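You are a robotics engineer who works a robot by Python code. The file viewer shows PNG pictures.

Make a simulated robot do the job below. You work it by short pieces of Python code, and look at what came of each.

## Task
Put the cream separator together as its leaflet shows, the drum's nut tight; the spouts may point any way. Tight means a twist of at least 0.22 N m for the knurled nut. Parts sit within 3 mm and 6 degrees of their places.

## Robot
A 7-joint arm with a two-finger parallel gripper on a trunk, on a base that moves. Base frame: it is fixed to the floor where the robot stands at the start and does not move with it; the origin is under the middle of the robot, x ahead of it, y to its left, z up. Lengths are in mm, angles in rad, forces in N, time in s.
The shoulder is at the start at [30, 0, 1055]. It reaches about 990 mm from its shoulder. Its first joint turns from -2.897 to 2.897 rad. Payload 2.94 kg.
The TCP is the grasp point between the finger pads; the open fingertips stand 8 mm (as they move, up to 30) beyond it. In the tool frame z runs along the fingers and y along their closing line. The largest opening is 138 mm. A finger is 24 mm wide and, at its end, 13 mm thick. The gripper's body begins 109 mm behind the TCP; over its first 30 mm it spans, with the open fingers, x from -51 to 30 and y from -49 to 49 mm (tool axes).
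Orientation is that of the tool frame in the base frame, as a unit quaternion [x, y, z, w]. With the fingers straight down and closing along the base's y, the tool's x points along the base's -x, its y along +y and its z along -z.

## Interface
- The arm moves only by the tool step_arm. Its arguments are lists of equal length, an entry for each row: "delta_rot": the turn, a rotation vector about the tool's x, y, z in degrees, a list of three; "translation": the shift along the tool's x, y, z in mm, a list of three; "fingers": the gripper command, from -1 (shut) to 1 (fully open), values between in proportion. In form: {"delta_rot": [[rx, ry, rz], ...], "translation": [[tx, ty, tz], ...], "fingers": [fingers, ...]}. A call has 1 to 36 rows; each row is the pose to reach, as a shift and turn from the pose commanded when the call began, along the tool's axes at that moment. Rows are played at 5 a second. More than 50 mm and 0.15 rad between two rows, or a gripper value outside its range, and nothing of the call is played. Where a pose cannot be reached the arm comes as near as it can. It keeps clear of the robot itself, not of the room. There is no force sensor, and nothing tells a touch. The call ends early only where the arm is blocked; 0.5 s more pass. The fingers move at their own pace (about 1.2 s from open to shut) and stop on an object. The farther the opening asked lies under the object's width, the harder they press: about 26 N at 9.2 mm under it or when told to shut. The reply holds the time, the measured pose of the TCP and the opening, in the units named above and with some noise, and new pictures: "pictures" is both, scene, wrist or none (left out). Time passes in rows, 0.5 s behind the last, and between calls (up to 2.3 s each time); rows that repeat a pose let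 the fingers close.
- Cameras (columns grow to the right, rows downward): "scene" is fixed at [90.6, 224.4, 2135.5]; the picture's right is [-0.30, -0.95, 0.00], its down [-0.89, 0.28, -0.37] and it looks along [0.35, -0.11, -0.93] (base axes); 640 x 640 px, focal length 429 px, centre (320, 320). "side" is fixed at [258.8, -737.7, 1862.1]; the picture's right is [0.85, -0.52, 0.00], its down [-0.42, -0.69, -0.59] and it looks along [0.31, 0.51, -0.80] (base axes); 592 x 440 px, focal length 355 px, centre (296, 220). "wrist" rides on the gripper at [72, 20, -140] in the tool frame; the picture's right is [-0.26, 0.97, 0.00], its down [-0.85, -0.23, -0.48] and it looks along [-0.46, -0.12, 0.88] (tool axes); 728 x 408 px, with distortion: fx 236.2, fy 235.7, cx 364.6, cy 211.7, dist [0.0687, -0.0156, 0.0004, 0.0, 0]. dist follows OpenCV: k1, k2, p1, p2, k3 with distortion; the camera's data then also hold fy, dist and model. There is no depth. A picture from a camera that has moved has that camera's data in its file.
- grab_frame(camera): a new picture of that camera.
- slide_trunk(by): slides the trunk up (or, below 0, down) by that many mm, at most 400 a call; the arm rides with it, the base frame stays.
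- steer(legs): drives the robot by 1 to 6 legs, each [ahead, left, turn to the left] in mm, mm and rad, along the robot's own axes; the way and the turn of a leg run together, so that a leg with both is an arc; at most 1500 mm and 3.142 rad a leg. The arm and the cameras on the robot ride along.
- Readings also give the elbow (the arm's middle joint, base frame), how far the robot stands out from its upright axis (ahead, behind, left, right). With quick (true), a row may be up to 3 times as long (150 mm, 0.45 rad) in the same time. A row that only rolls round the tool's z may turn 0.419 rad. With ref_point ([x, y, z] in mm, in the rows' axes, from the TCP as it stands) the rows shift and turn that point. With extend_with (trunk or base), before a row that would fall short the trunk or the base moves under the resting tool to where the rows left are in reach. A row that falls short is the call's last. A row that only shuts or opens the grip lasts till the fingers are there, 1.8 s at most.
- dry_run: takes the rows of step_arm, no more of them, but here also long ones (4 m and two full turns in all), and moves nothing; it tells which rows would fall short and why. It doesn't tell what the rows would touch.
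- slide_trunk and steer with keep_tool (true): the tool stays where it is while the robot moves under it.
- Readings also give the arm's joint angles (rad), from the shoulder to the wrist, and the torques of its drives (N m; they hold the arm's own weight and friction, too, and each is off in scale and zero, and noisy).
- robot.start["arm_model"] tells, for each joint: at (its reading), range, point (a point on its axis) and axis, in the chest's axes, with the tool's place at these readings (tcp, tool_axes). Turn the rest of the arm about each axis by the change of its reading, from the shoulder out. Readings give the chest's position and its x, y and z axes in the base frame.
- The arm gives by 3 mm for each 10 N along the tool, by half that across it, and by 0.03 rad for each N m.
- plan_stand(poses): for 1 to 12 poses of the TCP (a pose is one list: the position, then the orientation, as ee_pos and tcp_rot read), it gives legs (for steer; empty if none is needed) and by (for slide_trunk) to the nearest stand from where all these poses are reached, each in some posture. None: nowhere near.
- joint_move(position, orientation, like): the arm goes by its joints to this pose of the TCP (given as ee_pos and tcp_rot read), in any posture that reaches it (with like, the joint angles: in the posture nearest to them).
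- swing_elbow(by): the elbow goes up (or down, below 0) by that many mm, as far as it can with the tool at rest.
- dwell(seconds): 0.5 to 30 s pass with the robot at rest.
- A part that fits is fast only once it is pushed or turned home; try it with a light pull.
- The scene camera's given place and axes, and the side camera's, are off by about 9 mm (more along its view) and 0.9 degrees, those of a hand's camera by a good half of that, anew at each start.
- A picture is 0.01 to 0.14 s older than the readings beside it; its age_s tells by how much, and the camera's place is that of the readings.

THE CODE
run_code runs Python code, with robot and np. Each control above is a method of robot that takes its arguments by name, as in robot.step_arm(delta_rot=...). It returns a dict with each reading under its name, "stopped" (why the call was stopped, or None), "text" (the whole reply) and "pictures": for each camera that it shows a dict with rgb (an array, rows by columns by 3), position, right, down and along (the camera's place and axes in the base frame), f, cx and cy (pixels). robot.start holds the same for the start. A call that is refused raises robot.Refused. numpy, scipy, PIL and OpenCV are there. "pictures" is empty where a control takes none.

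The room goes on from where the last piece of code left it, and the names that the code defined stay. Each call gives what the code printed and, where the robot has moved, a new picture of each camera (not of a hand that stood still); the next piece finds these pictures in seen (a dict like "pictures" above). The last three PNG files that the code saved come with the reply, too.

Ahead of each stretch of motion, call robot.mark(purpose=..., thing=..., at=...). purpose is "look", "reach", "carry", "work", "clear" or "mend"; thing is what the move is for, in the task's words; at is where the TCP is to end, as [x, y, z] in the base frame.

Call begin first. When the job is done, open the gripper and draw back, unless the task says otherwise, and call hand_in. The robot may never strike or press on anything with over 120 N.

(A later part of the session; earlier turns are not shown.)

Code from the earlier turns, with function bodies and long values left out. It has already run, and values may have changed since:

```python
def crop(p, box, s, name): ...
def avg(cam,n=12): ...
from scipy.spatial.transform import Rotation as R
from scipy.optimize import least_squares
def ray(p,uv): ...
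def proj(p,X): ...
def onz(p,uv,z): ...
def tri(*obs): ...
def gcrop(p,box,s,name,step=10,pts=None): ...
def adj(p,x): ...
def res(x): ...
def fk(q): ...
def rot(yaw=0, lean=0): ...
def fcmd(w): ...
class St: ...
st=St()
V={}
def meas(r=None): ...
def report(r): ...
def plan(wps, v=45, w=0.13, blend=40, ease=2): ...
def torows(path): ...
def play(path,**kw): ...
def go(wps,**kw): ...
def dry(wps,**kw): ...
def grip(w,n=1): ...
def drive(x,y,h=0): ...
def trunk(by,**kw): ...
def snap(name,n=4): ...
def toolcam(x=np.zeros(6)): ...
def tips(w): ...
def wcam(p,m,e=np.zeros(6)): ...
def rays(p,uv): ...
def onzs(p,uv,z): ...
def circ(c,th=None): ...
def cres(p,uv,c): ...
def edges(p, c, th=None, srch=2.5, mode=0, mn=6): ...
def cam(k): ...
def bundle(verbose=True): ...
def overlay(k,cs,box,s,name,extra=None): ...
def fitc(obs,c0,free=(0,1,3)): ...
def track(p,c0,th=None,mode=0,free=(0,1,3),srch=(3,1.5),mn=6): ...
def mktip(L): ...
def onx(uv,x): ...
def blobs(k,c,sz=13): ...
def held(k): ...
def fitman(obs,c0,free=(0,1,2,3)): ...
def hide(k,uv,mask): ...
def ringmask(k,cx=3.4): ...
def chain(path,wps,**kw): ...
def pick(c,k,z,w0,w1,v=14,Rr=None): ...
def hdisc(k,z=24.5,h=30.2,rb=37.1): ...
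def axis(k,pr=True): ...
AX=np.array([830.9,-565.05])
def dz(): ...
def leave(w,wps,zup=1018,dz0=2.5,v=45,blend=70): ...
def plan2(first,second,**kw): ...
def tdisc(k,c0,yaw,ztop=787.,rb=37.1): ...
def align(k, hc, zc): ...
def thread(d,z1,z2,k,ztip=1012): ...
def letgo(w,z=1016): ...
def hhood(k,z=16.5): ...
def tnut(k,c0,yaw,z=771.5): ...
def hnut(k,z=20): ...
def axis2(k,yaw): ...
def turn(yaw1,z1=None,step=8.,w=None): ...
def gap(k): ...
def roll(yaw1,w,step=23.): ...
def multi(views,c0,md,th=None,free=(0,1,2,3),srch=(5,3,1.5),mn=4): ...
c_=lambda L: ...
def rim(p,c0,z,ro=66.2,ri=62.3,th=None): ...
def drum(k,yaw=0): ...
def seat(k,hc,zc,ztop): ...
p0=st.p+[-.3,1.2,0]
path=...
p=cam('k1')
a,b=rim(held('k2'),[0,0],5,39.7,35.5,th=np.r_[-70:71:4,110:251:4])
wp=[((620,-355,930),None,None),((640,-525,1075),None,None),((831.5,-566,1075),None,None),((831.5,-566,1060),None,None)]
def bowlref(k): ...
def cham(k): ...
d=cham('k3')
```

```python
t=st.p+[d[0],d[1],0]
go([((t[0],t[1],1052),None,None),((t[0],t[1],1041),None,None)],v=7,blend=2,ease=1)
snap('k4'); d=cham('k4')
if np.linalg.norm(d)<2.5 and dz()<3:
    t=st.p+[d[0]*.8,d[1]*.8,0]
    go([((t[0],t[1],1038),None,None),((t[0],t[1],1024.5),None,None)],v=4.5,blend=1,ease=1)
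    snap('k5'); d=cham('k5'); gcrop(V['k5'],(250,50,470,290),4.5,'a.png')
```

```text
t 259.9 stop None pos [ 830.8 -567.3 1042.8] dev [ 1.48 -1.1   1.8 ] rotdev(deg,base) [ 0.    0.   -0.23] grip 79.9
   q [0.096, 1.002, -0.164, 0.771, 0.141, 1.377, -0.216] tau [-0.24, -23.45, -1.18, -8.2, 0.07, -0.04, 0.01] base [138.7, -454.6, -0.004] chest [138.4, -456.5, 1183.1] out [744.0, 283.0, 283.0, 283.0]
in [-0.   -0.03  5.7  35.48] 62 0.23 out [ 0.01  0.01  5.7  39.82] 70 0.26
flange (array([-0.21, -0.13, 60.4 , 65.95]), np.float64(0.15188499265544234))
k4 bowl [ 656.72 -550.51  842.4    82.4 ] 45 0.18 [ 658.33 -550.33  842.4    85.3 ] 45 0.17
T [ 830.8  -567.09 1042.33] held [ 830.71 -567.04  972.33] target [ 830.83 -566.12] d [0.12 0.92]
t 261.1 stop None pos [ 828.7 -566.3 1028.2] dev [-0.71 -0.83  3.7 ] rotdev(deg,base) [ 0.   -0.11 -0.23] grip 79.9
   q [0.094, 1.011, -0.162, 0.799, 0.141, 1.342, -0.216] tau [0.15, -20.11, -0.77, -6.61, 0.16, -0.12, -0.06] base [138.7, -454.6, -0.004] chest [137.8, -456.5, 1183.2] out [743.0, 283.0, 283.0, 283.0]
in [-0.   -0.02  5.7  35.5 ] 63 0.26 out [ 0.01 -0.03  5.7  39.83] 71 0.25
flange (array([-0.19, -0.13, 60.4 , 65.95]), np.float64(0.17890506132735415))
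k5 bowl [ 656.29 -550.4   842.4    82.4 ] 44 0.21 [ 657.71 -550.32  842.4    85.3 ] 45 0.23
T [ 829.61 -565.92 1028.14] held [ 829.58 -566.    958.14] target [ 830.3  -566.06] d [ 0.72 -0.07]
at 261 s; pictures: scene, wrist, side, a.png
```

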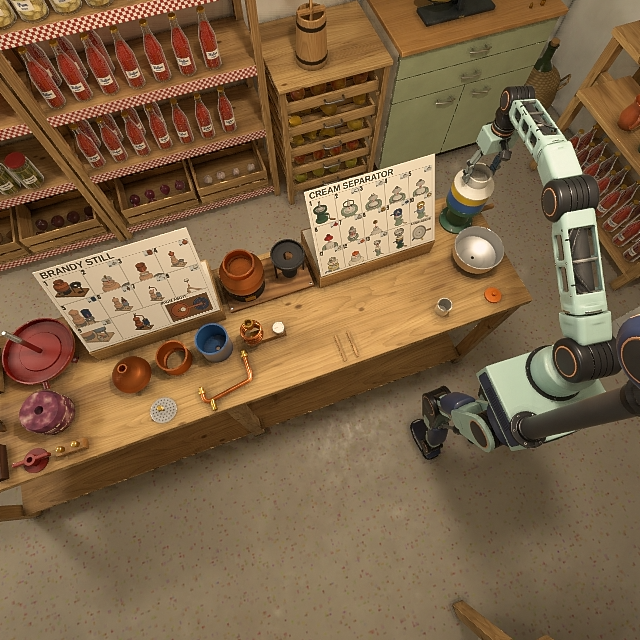

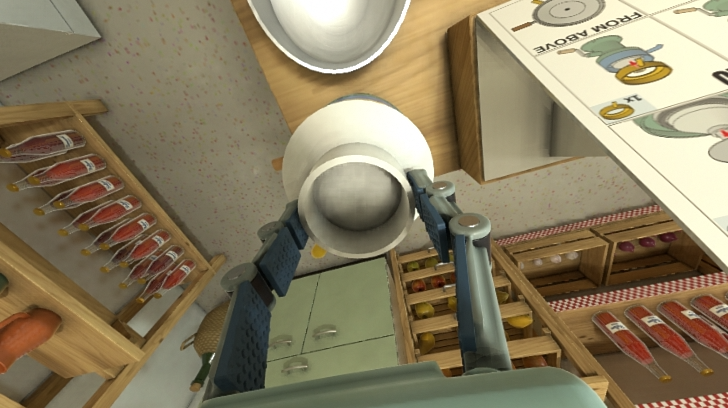

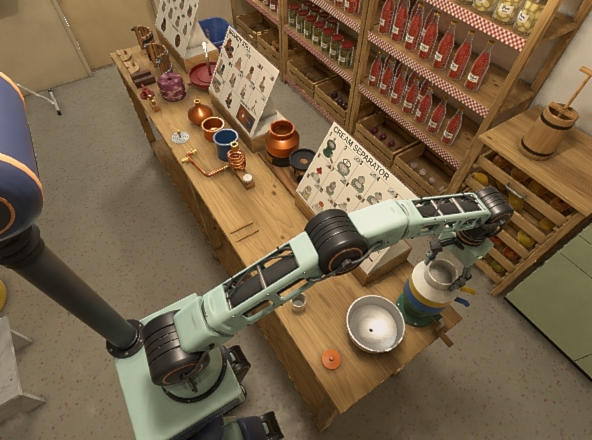

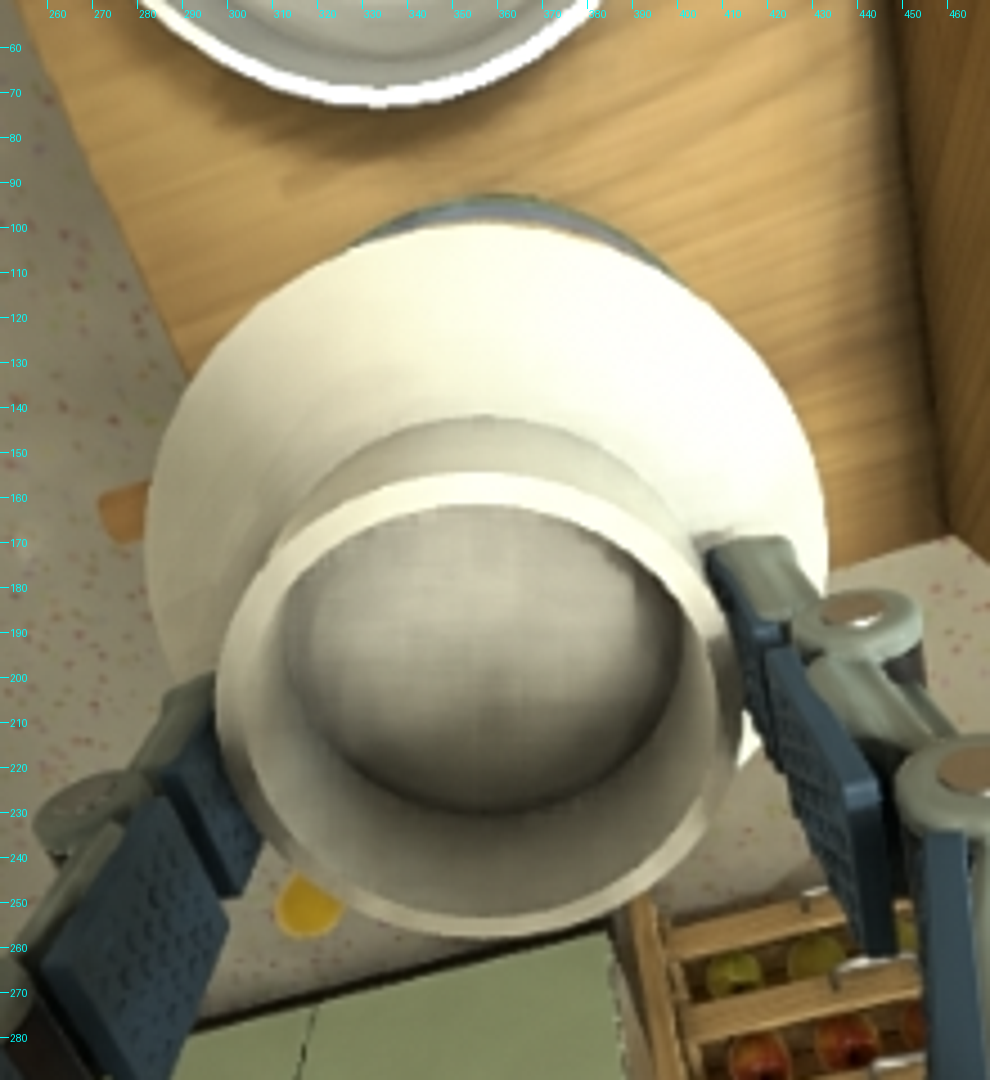

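```python
print('floor k1',track(cam('k1'),[621.67,-353.55,795,35.5],np.r_[-70:70:4],0,srch=(5,3,2),free=(2,),mn=2)[::2])
print('floor k5',track(held('k5'),[0,0,37,35.5],np.r_[110:250:4],0,srch=(5,3,2),free=(2,),mn=2)[::2])
gcrop(V['k1'],(55,48,160,138),9,'a.png'); gcrop(V['h2'],(222,138,305,215),11,'b.png')
```

```text
floor k1 (array([ 621.67, -353.55,  795.16,   35.5 ]), np.float64(0.4244235649162718))
floor k5 (array([ 0.  ,  0.  , 36.32, 35.5 ]), np.float64(0.4068285392467366))
at 261 s; pictures: a.png, b.png
```

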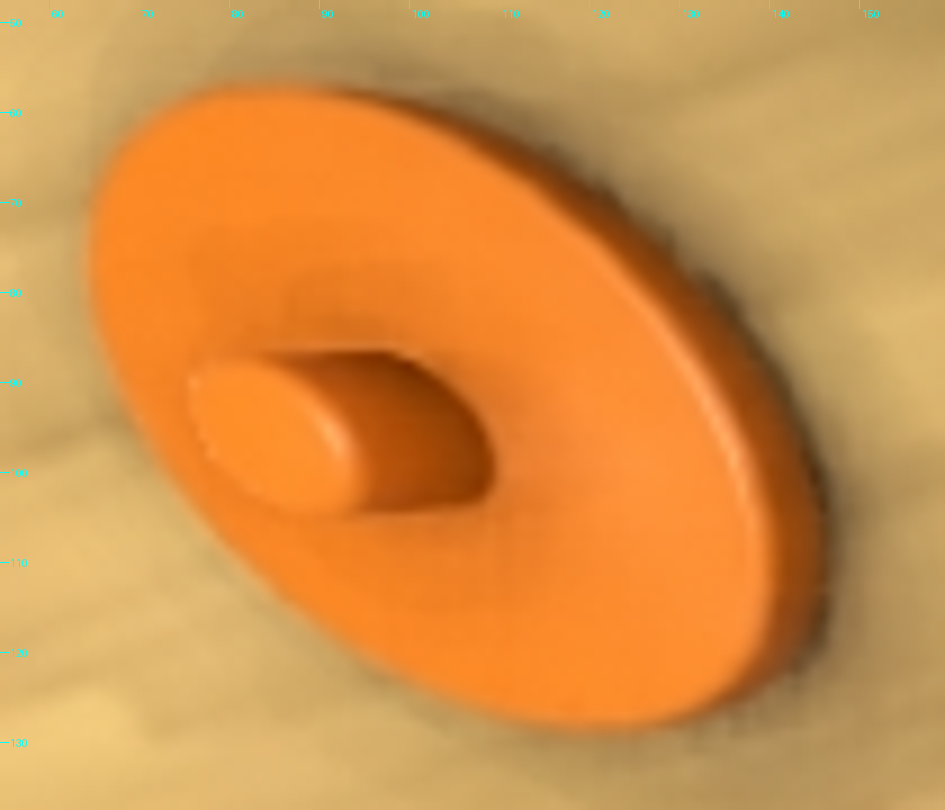

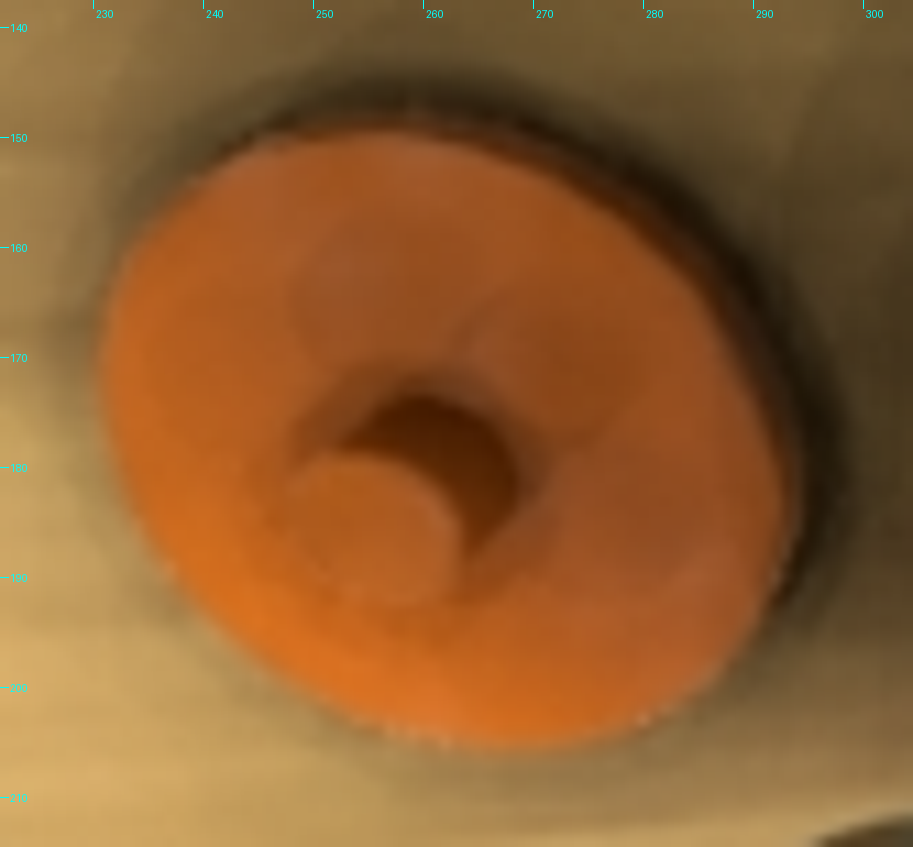

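```python
robot.mark(purpose='clear',thing='float chamber',at=[830,-566,1070])
p0=st.p+[.5,0,0]
path=chain([(p0+[0,0,3],st.R,96.),(p0+[0,0,4],st.R,96.)],[((p0[0],p0[1],1070),None,96)],v=18,ease=1)
play(path); snap('k6'); gcrop(V['k6'],(260,70,460,260),4,'a.png')
p=cam('k6'); a,b=rim(p,AX,1022.5,39.8,35.5); print(p['T'],bowlref('k6')+[173.3,-15.7], track(p,[*a[:2],967.8,65.95],np.r_[100:280:4],0,srch=(3,2))[::2])
robot.mark(purpose='reach',thing='float',at=[503,-557,799])
go([((690,-562,1070),rot(-3),70),((505,-557,930),rot(-10),40),((502,-557,840),rot(-10),36)],blend=90)
snap('f1'); gcrop(V['f1'],(300,110,420,230),8,'b.png'); p=cam('f1'); print(p['T'])
fd=track(p,[502.6,-557.4,764.5,31],np.r_[90:440:5],0,srch=(5,3,2)); print(fd[::2])
```

```text
t 262.8 stop None pos [ 829.6 -565.9 1071.1] dev [-0.31 -0.43  1.1 ] rotdev(deg,base) [ 0.   -0.11 -0.23] grip 95.8
   q [0.099, 0.988, -0.162, 0.714, 0.136, 1.447, -0.209] tau [0.52, -22.06, -0.95, -8.41, 0.09, 0.04, 0.0] base [138.7, -454.6, -0.004] chest [138.2, -456.5, 1183.1] out [743.0, 283.0, 283.0, 283.0]
in [ 829.81 -566.05 1022.5    35.36] 71 0.18 out [ 829.66 -566.02 1022.5    39.74] 69 0.21
k6 bowl [ 656.61 -550.49  842.4    82.4 ] 46 0.26 [ 658.28 -550.34  842.4    85.3 ] 47 0.19
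[ 830.14 -565.82 1071.35] [ 830.74 -566.12] (array([ 830.01, -566.05,  967.8 ,   65.91]), np.float64(0.13477397902121985))
t 265.8 stop None pos [ 503.3 -555.9  839.7] dev [ 1.3  1.1 -0.3] rotdev(deg,base) [ 0.1  -0.12  0.36] grip 36.7
   q [0.208, 0.66, -0.084, 2.288, 0.274, 0.202, -0.377] tau [0.6, -13.95, -0.36, -2.15, 0.05, -0.09, -0.05] base [138.7, -454.6, -0.004] chest [138.3, -456.5, 1184.5] out [418.0, 283.0, 283.0, 283.0]
[ 503.66 -556.07  839.85]
(array([ 503.48, -558.21,  764.5 ,   28.82]), np.float64(0.5336109010391521))
at 266 s; pictures: scene, wrist, side, a.png, b.png
```

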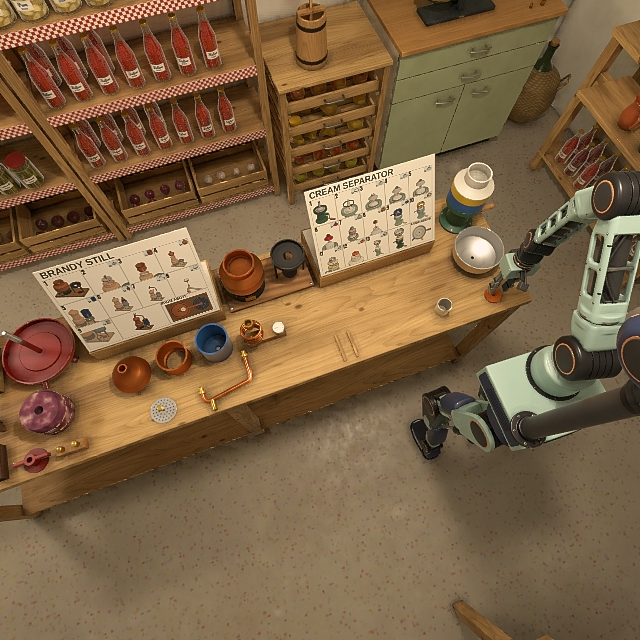

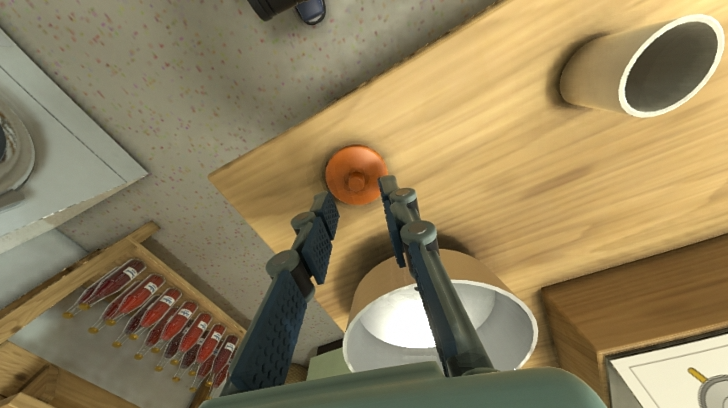

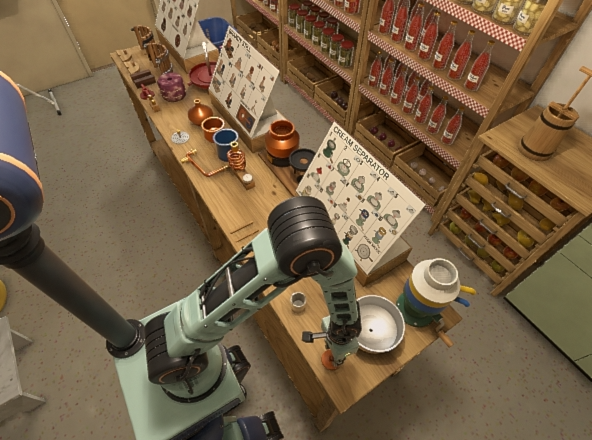

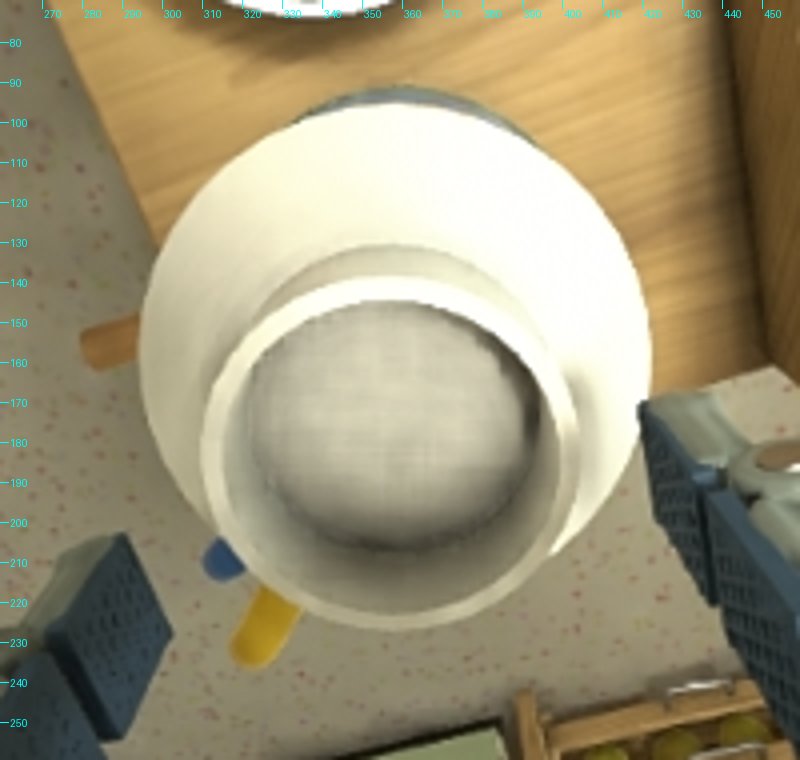

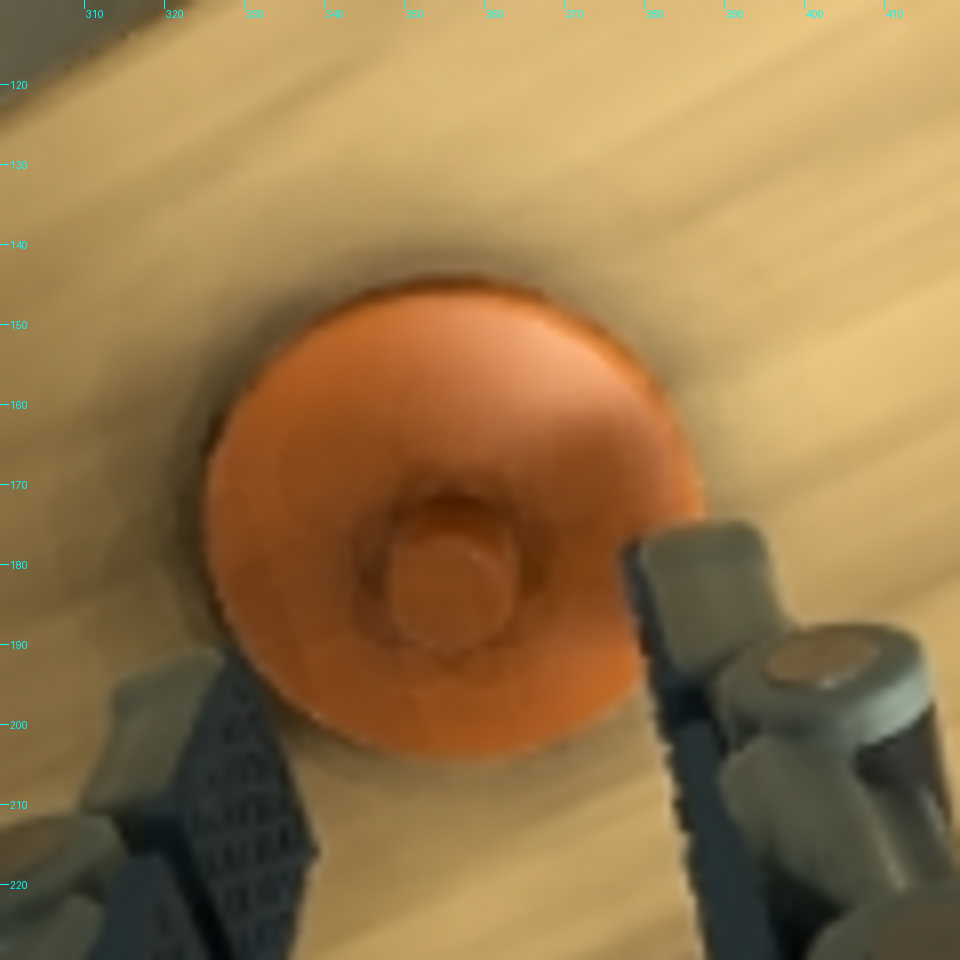

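```python
pick([503.5,-558.2],'f1',799.5,32,7,v=14)
def hfloat(k):
    f=track(held(k),[0,0,35,29],np.r_[-75:76:4,140:221:4],0,srch=(5,3,2)); print(k,'float',f[::2]); return f[0]
snap('f2'); hfloat('f2'); gcrop(V['f2'],(300,130,420,250),6,'b.png')
assert 11<st.r['grip_width']<19
robot.mark(purpose='carry',thing='float into the chamber',at=[830,-566,1035])
wp=[((503,-558,910),None,None),((660,-563,1085),rot(-3),None),((830,-566,1085),rot(0),None),((830,-566,1072),None,None)]
go(wp,blend=60,v=42)
def cupd(k):
    f=hfloat(k); p=cam(k)
    a=track(p,[830,-566,1022.5,35.45],np.r_[120:260:4],1,srch=(5,3,2),free=(0,1)); fl=track(p,[*a[0][:2],967.8,65.95],np.r_[100:280:4],0,srch=(3,2),free=(0,1))
    X=p['T']+p['RT']@np.r_[f[:2],35]; print('T',p['T'],'cup',a[::2],'flange',fl[::2],'held',X); return (a[0][:2]+fl[0][:2])/2-X[:2]
snap('f3'); d=cupd('f3'); print(d); gcrop(V['f3'],(270,80,450,260),5,'a.png')
```

```text
t 267.8 stop None pos [ 500.6 -557.9  800.7] dev [-1.24  1.23  1.2 ] rotdev(deg,base) [ 0.1  -0.12  0.36] grip 14.0
   q [0.257, 0.778, -0.038, 2.258, 0.278, 0.108, -0.393] tau [0.15, -13.74, -0.5, -1.73, 0.07, -0.06, -0.02] base [138.7, -454.6, -0.004] chest [138.3, -456.5, 1184.5] out [416.0, 283.0, 283.0, 283.0]
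f2 float (array([-1.16, -0.75, 35.  , 28.82]), np.float64(0.6573096039180035))
t 271.2 stop None pos [ 830.7 -566.1 1073.5] dev [ 0.7 -0.1  1.5] rotdev(deg,base) [-0.11 -0.11 -0.11] grip 14.0
   q [0.101, 0.99, -0.162, 0.707, 0.136, 1.449, -0.211] tau [-0.15, -22.6, -0.9, -8.18, 0.13, -0.02, -0.05] base [138.7, -454.6, -0.004] chest [138.3, -456.5, 1184.5] out [744.0, 283.0, 283.0, 283.0]
f3 float (array([-0.56,  0.11, 35.  , 29.45]), np.float64(0.7175311637490002))
T [ 831.6  -566.78 1073.95] cup (array([ 830.6 , -566.08, 1022.5 ,   35.45]), np.float64(0.16634864588552914)) flange (array([ 831.01, -566.11,  967.8 ,   65.95]), np.float64(0.15656945796353294)) held [ 832.24 -566.7  1038.95]
[-1.43  0.61]
at 271 s; pictures: scene, wrist, side, b.png, a.png
```

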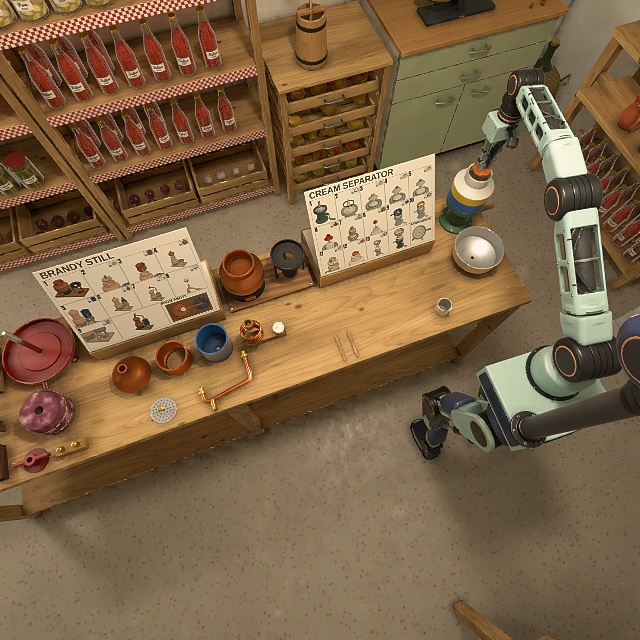

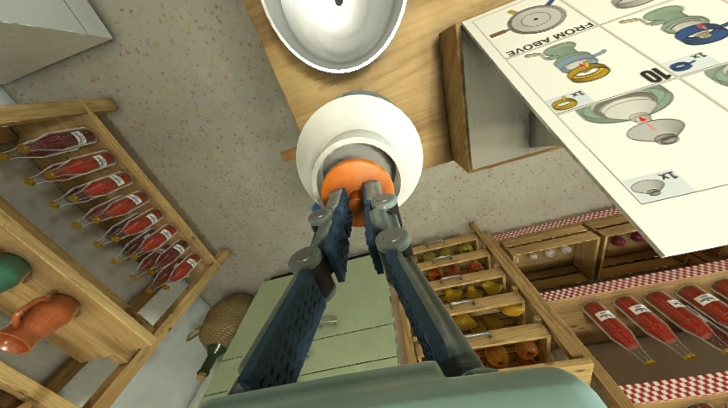

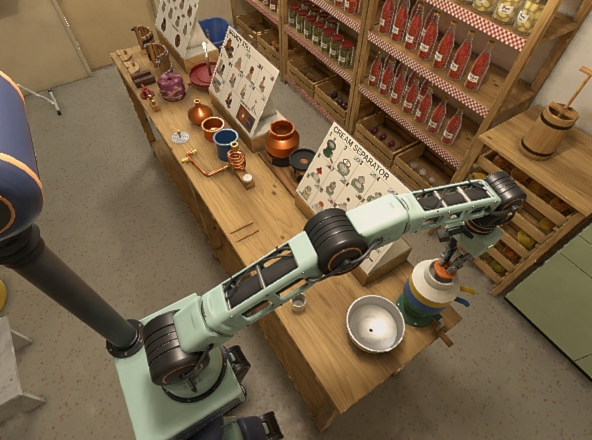

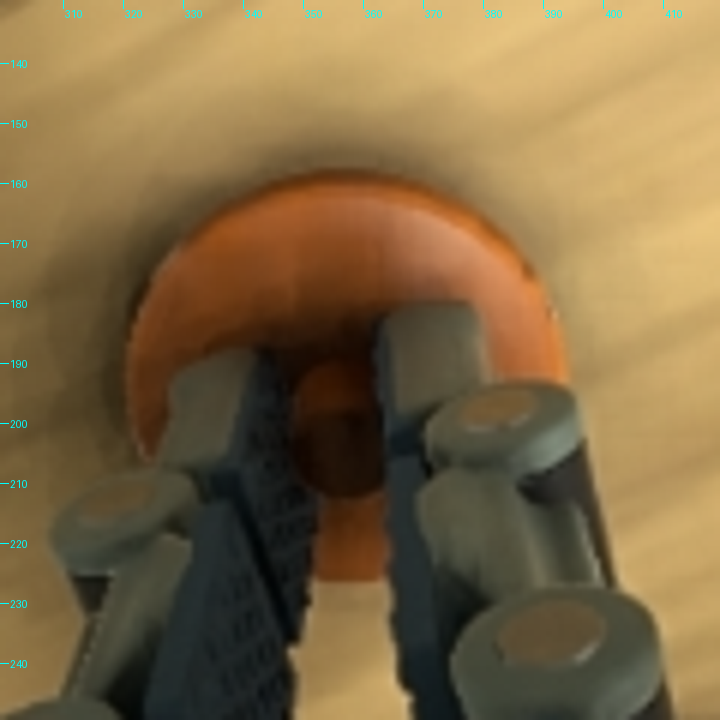

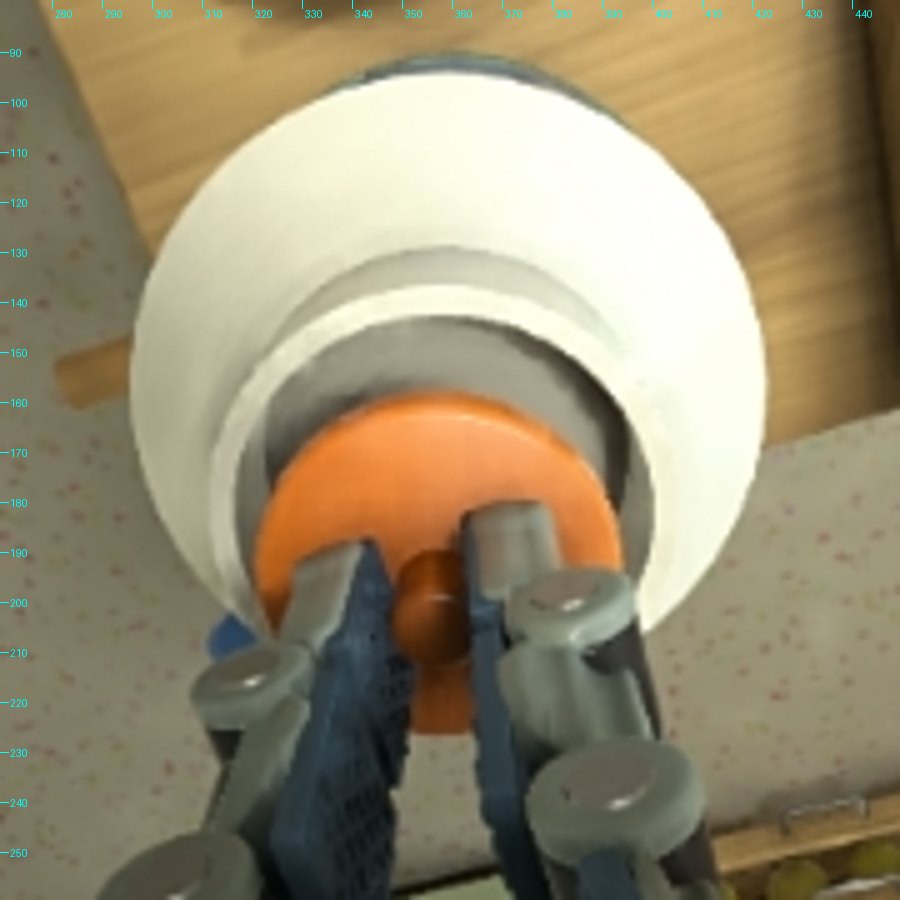

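```python
t=st.p+[-1.6,1.0,0]
go([((t[0],t[1],1062),None,None),((t[0],t[1],1042),None,None),((t[0],t[1],1032),None,None)],v=[8,10,4],blend=2,ease=1)
snap('f4'); d=cupd('f4'); print(d); gcrop(V['f4'],(270,80,450,270),5,'a.png')
```

```text
t 272.7 stop None pos [ 830.1 -565.5 1035.1] dev [ 1.7 -0.5  3.1] rotdev(deg,base) [-0.11 -0.11 -0.11] grip 14.0
   q [0.093, 0.995, -0.159, 0.81, 0.136, 1.34, -0.215] tau [0.61, -20.41, -0.76, -7.01, 0.2, -0.09, -0.06] base [138.7, -454.6, -0.004] chest [138.2, -456.5, 1184.5] out [742.0, 283.0, 283.0, 283.0]
f4 float (array([-0.77, -0.18, 35.  , 29.07]), np.float64(0.6614920486795236))
T [ 830.2  -565.48 1034.7 ] cup (array([ 830.69, -566.56, 1022.5 ,   35.45]), np.float64(0.15575358283965923)) flange (array([ 830.99, -566.44,  967.8 ,   65.95]), np.float64(0.1519910265272402)) held [ 831.12 -565.67  999.71]
[-0.28 -0.83]
at 273 s; pictures: scene, wrist, side, a.png
```

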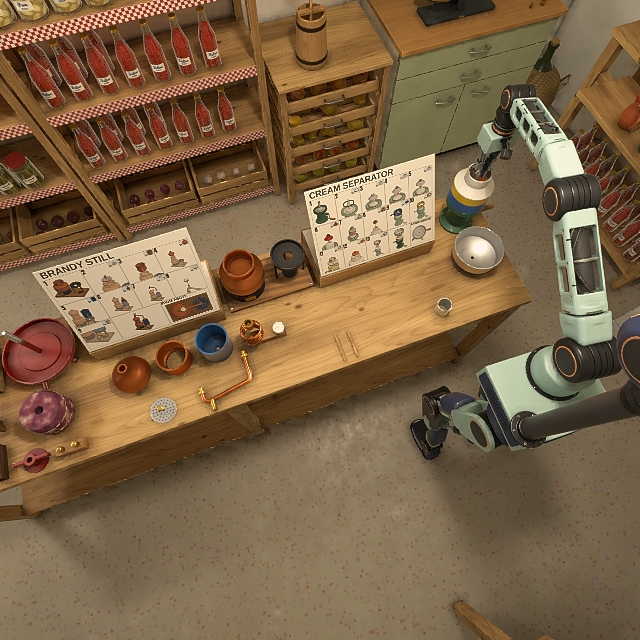

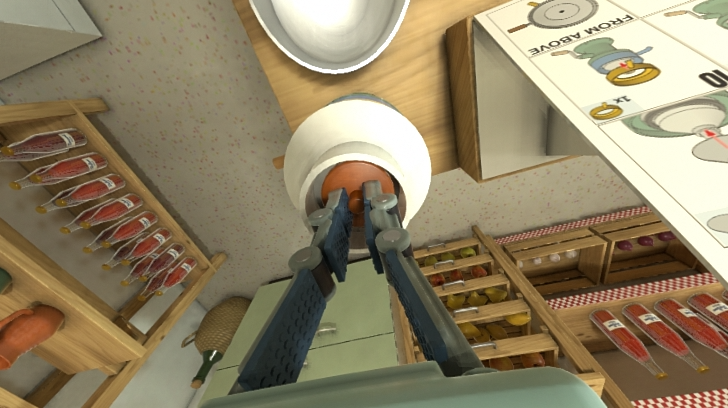

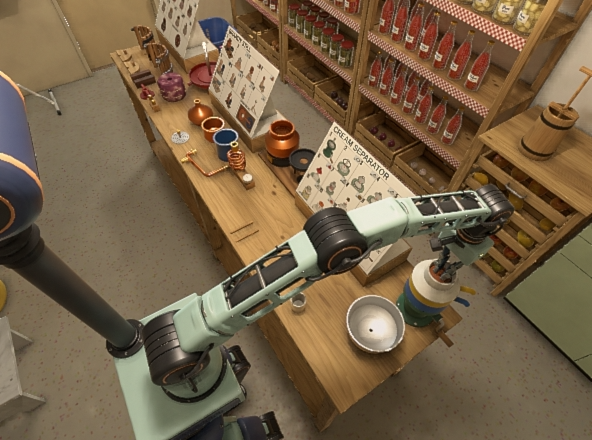

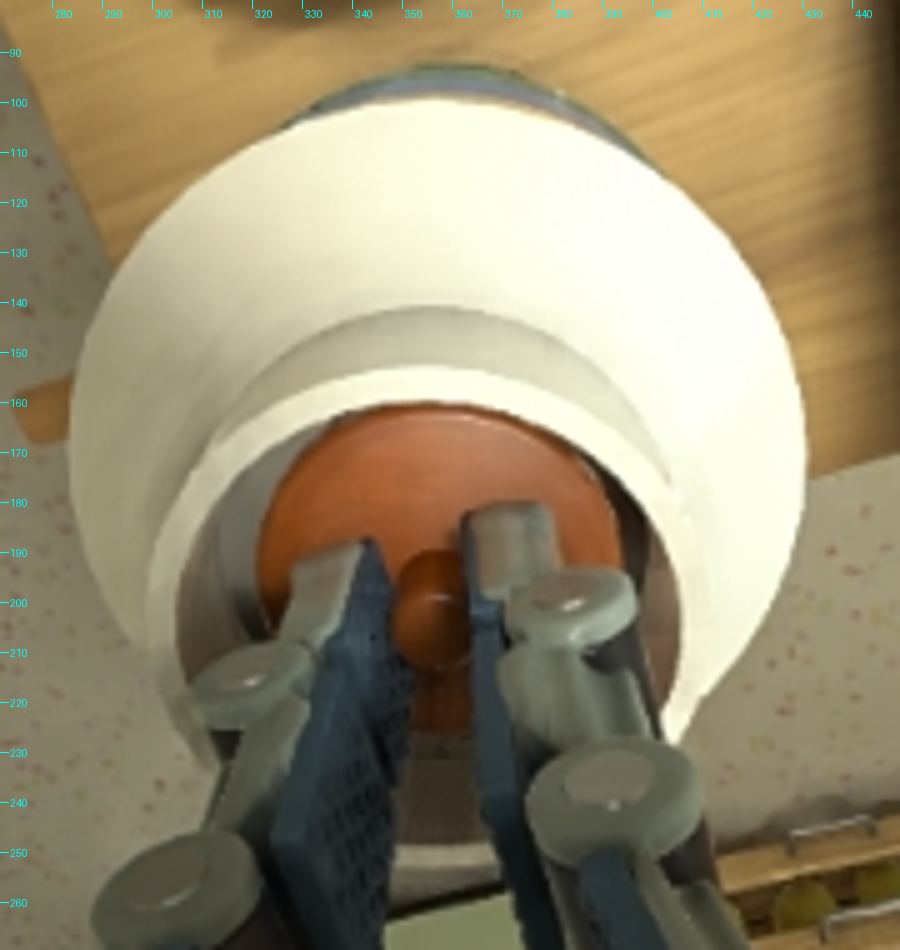

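```python
robot.mark(purpose='clear',thing='float',at=[830,-566,1075])
p0=st.p.copy()
path=chain([(p0+[0,0,2],st.R,25.),(p0+[0,0,3],st.R,25.)],[((p0[0],p0[1],1076),None,25)],v=16,ease=1)
play(path); snap('f5'); gcrop(V['f5'],(290,100,430,240),6,'a.png')
p=cam('f5'); print(p['T'],'float',track(p,[831,-566,998.7,29],np.r_[100:270:4],0,srch=(3,2),free=(0,1))[::2],'cup',track(p,[830,-566,1022.5,35.45],np.r_[120:260:4],1,srch=(5,3,2),free=(0,1))[::2],'flange',track(p,[830.5,-566,967.8,65.95],np.r_[100:280:4],0,srch=(3,2),free=(0,1))[::2])
robot.mark(purpose='reach',thing='milk bowl',at=[575,-550,843])
go([((660,-556,1076),rot(40),30),((574,-550,960),rot(85),32),((574,-550.4,895),rot(90),32)],blend=70)
snap('w1'); gcrop(V['w1'],(120,60,440,330),3.5,'b.png'); p=cam('w1'); print(p['T'])
```

```text
t 274.3 stop None pos [ 829.2 -567.1 1075.8] dev [ 0.8 -2.1 -0.2] rotdev(deg,base) [-0.23 -0.23  0.  ] grip 24.7
   q [0.101, 0.977, -0.159, 0.721, 0.131, 1.445, -0.209] tau [0.45, -21.7, -1.02, -8.33, 0.1, 0.08, -0.01] base [138.7, -454.6, -0.004] chest [138.4, -456.5, 1184.5] out [742.0, 283.0, 283.0, 283.0]
[ 829.79 -566.41 1076.81] float (array([ 829.29, -564.73,  998.7 ,   29.  ]), np.float64(0.5420521676561934)) cup (array([ 829.77, -566.61, 1022.5 ,   35.45]), np.float64(0.13309849189239042)) flange (array([ 829.82, -566.58,  967.8 ,   65.95]), np.float64(0.1323017661969268))
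t 277.7 stop None pos [ 573.2 -550.4  898.2] dev [-0.8  0.   3.2] rotdev(deg,base) [-0.24  0.08  0.16] grip 31.6
   q [0.304, 0.581, 0.098, 2.089, -0.12, 0.476, -1.691] tau [0.0, -13.91, 0.74, -4.71, 0.16, 0.03, -0.02] base [138.7, -454.6, -0.004] chest [138.3, -456.4, 1184.1] out [483.0, 283.0, 283.0, 283.0]
[ 573.9  -550.84  898.38]
at 278 s; pictures: scene, wrist, side, a.png, b.png
```

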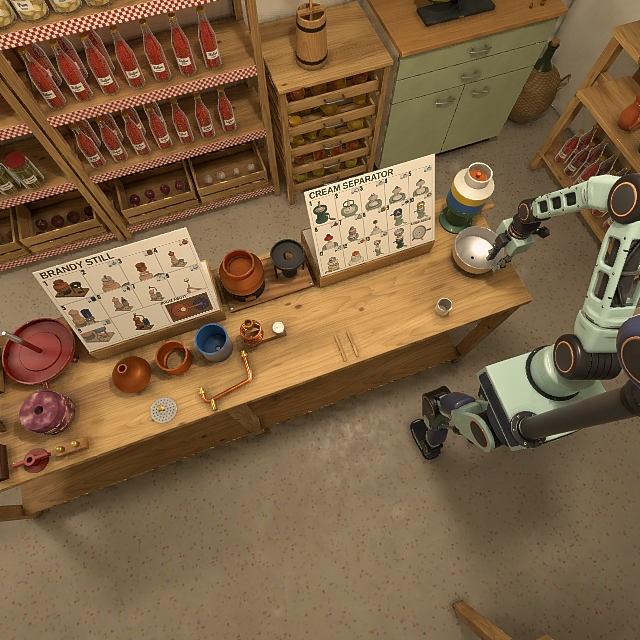

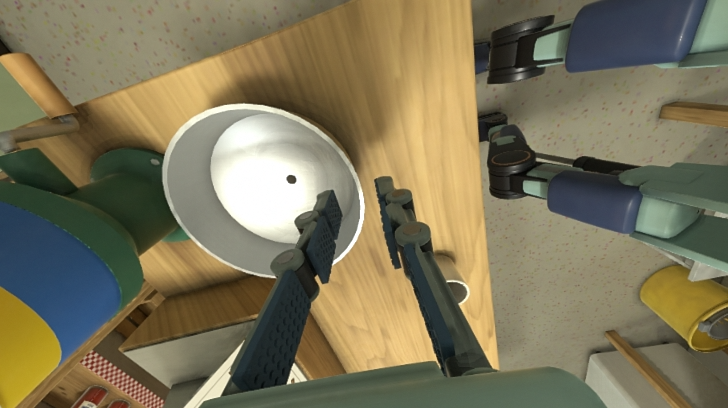

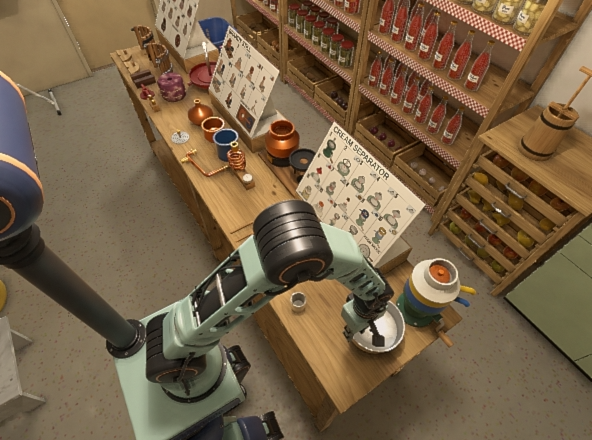

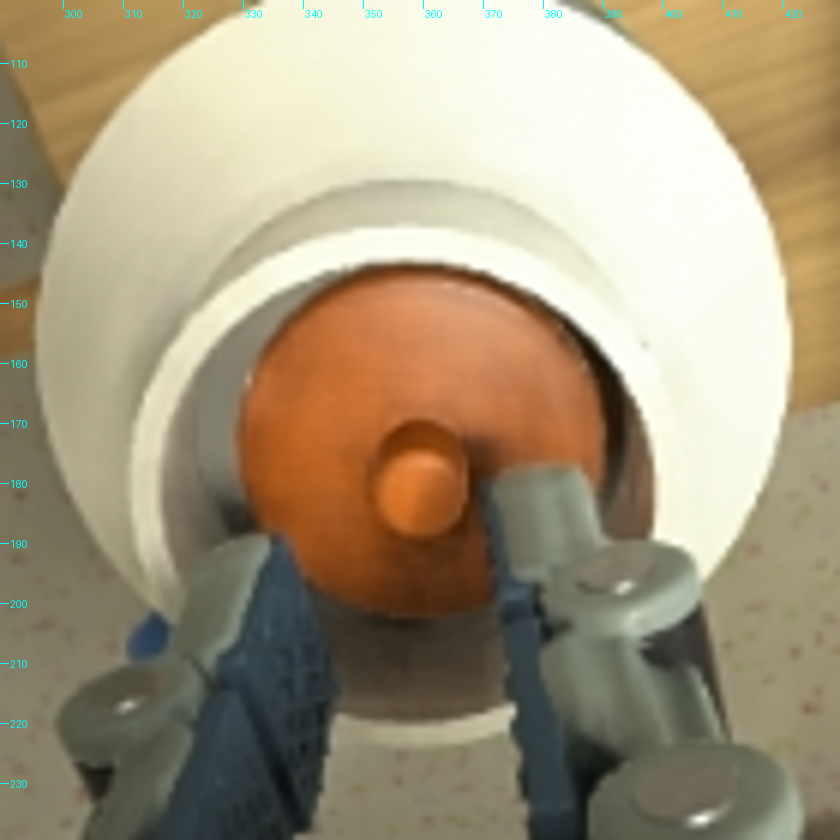

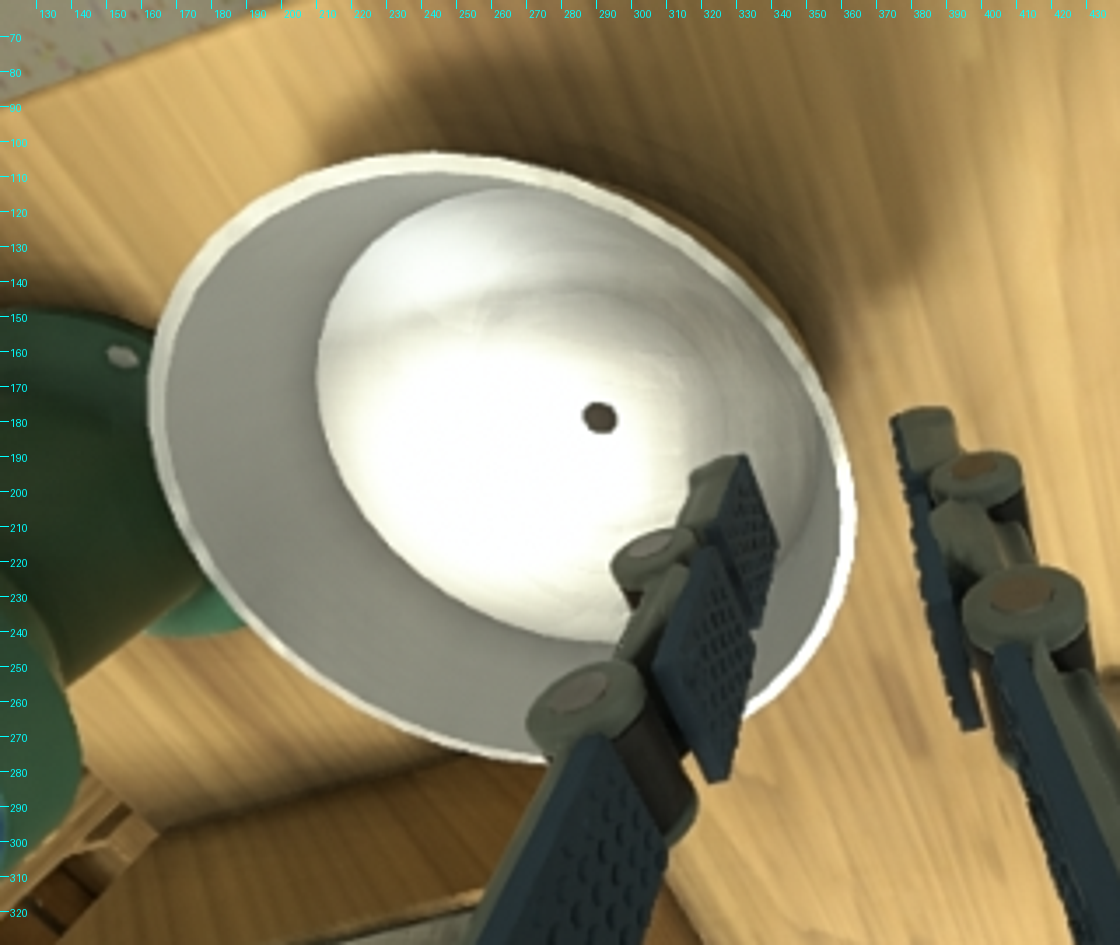

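```python
p=cam('f5'); print('knob',onzs(p,[(359.3,181.3)],1015.5),track(p,[830,-565.5,998.7,29],np.r_[-25:30:3,95:135:3,245:275:3],0,srch=(3,2),free=(0,1,3))[::2])
p=cam('w1'); th=np.r_[-180:80:4,135:180:4]
for z in (841.5,842.4,843.5): a,b=rim(p,[658.2,-550.4],z,85.3,82.4,th)
a,b=rim(p,[658.2,-550.4],842.4,85.3,82.4,th)
wb=track(p,[*a[:2],797,80],np.r_[-60:90:4],-1,srch=(8,5,3,2),free=(2,3)); print('wall bottom',wb[::2])
hh=track(p,[*a[:2],768,5],None,1,srch=(4,2),free=(2,3)); print('hole',hh[::2])
overlay('w1',[a,b,wb[0]],(150,90,380,290),5,'a.png')
```

```text
knob [[ 829.56 -565.17 1015.5 ]] (array([ 829.38, -564.35,  998.7 ,   29.59]), np.float64(0.5656814805358047))
in [ 657.85 -549.41  841.5    82.12] 75 0.15 out [ 657.79 -549.28  841.5    85.86] 75 0.15
in [ 657.34 -549.77  842.4    81.74] 75 0.16 out [ 657.28 -549.63  842.4    85.46] 75 0.15
in [ 656.73 -550.2   843.5    81.27] 75 0.16 out [ 656.66 -550.07  843.5    84.97] 75 0.14
in [ 657.34 -549.77  842.4    81.74] 75 0.16 out [ 657.28 -549.63  842.4    85.46] 75 0.15
wall bottom (array([ 657.34, -549.77,  795.43,   73.77]), np.float64(0.16071455998109693))
hole (array([ 657.34, -549.77,  769.52,    5.56]), np.float64(0.1091355676914744))
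at 278 s; pictures: a.png
```

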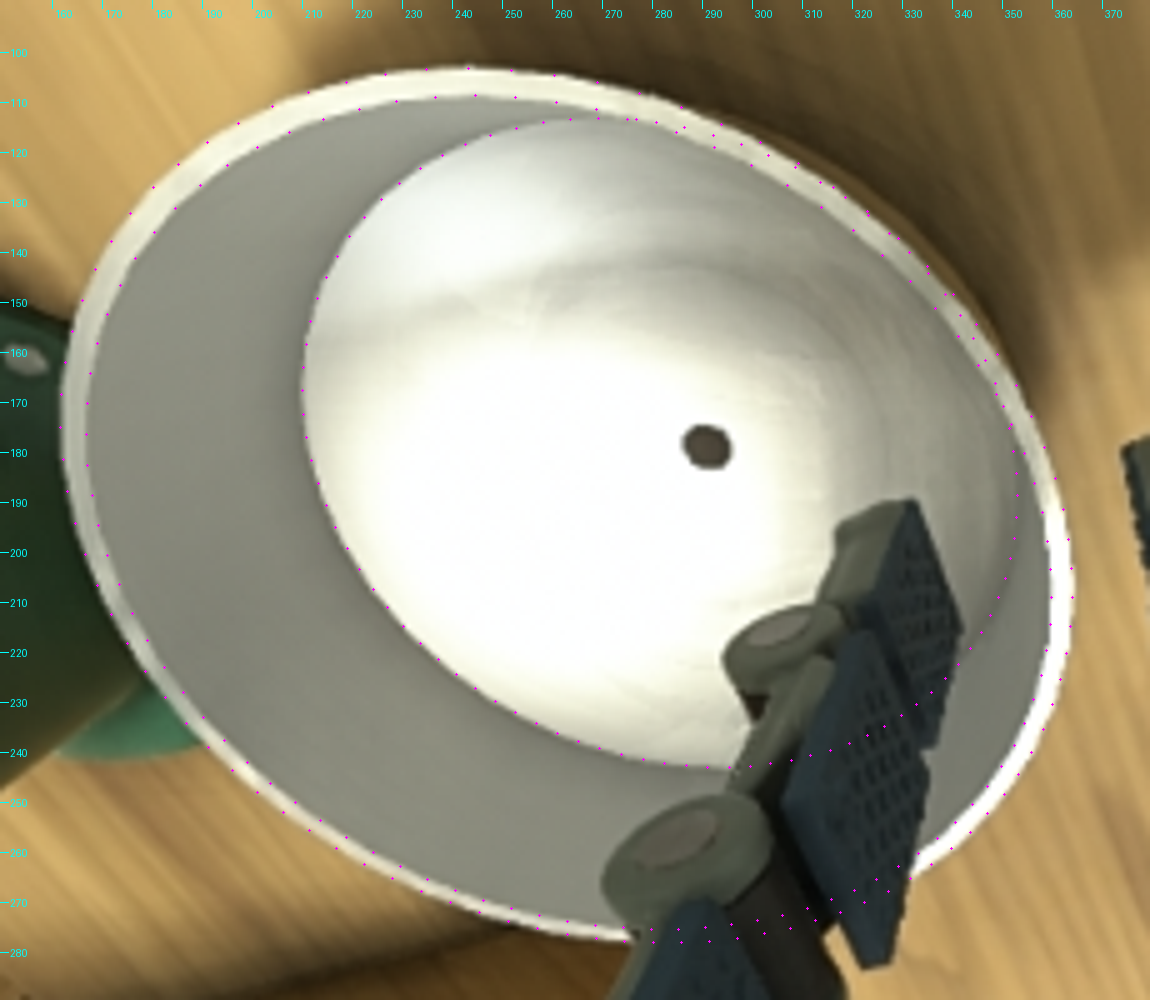

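```python
for k,th in (('y1',np.r_[70:150:3]),('k1',np.r_[90:170:3]),('f1',np.r_[130:235:3])):
    p=cam(k); r0=track(p,[658,-550.3,842.4,81.8],np.r_[0:360:4],1,srch=(4,2),free=(0,1))[0]
    print(k,r0,track(p,[*r0[:2],793,77.5],th,0,srch=(5,3,2),free=(2,3),mn=2)[::2])
LB=9.6; RB=R.from_euler('y',-LB,degrees=True)*rot(90); u=RB.apply([0,0,1.]); print(u)
off=cam('w1')['T']-st.p; off[2]=2.5
g=np.array([657.3-83.6,-549.7,842.4])+u*1.0-off
path=plan([(g-u*40,RB,30),(g,None,26)],v=[12,12],w=.06,blend=6,ease=1)
play(path); snap('w2'); gcrop(V['w2'],(60,40,440,380),3,'a.png')
def hbowl(k,x0=None,th=None):
    # pose of the bowl's rim in the tool frame: centre, and tilt of its plane
    q=held(k); x=np.array(x0,float); th=np.r_[0:360:4] if th is None else th
    def camb(x):
        Rb=R.from_rotvec([x[3],x[4],0]).inv(); c=dict(q); c['position']=Rb.apply(q['position']-x[:3])
        for n in('right','down','along'): c[n]=Rb.apply(q[n])
        return c
    for s in (6,4,2,1.5):
        c=camb(x); ui=edges(c,[0,0,0,81.75],th,s,1,6); uo=edges(c,[0,0,0,85.45],th,min(s,2),0,6) if s<3 else ui[:0]; uw=edges(c,[0,0,47,73.8],np.r_[170:320:4],s,-1,6)
        def f(x):
            c=camb(x); return np.concatenate([cres(c,ui,[0,0,0,81.75]),cres(c,uw,[0,0,47,73.8])]+([cres(c,uo,[0,0,0,85.45])] if len(uo) else []))
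        sol=least_squares(f,x,loss='cauchy',f_scale=.3,x_scale=[1,1,1,.01,.01]); x=sol.x
    Rb=R.from_rotvec([x[3],x[4],0]); p=cam(k); ax=p['RT']@Rb.apply([0,0,1.]); C=p['T']+p['RT']@x[:3]
    print(k,'tool',x[:3],np.degrees(x[3:]),'res',np.median(np.abs(sol.fun)).round(2),len(ui),len(uw),'| base: rim centre',C,'axis(down)',np.degrees(ax[:2]).round(2),'foot',C+ax*85.8); return x,C,ax
p=cam('w2'); c0=p['RT'].T@(np.array([657.3,-549.7,842.4])-p['T']); a0=p['RT'].T@[0,0,-1.]
x0=np.r_[c0,-np.arcsin(a0[1]),np.arcsin(a0[0])]; print(x0)
xb,C,ax=hbowl('w2',x0)
Rb=R.from_rotvec([xb[3],xb[4],0]); print('wall mid in tool at rim and at -30',xb[:3]+Rb.apply([0,83.6,0]),xb[:3]+Rb.apply([0,83.6-30*.168,30]))
```

```text
y1 [ 658.24 -550.71  842.4    81.8 ] (array([ 658.24, -550.71,  795.43,   77.65]), np.float64(0.3119153035713086))
k1 [ 658.22 -550.86  842.4    81.8 ] (array([ 658.22, -550.86,  796.02,   78.44]), np.float64(0.25388368969900726))
f1 [ 659.01 -549.65  842.4    81.8 ] (array([ 659.01, -549.65,  796.01,   78.52]), np.float64(0.47957572945512056))
[ 0.17  0.   -0.99]
t 279.9 stop None pos [ 574.6 -549.   838.3] dev [ 0.63  0.26 -0.61] rotdev(deg,base) [0.07 0.11 0.09] grip 25.8
   q [0.321, 0.693, 0.086, 2.211, -0.138, 0.079, -1.698] tau [0.0, -15.02, 0.34, -2.94, 0.04, -0.41, 0.01] base [138.7, -454.6, -0.004] chest [138.4, -456.5, 1184.0] out [469.0, 283.0, 283.0, 283.0]
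[  0.36 -81.61  10.    -0.16  -0.  ]
w2 tool [ -0.18 -82.59  10.78] [-9.48 -0.03] res 0.11 71 30 | base: rim centre [ 658.4  -549.16  841.8 ] axis(down) [-0.03 -0.01] foot [ 658.35 -549.17  756.  ]
wall mid in tool at rim and at -30 [-0.17 -0.13 -3.  ] [-0.19 -0.16 27.42]
at 280 s; pictures: scene, wrist, side, a.png
```

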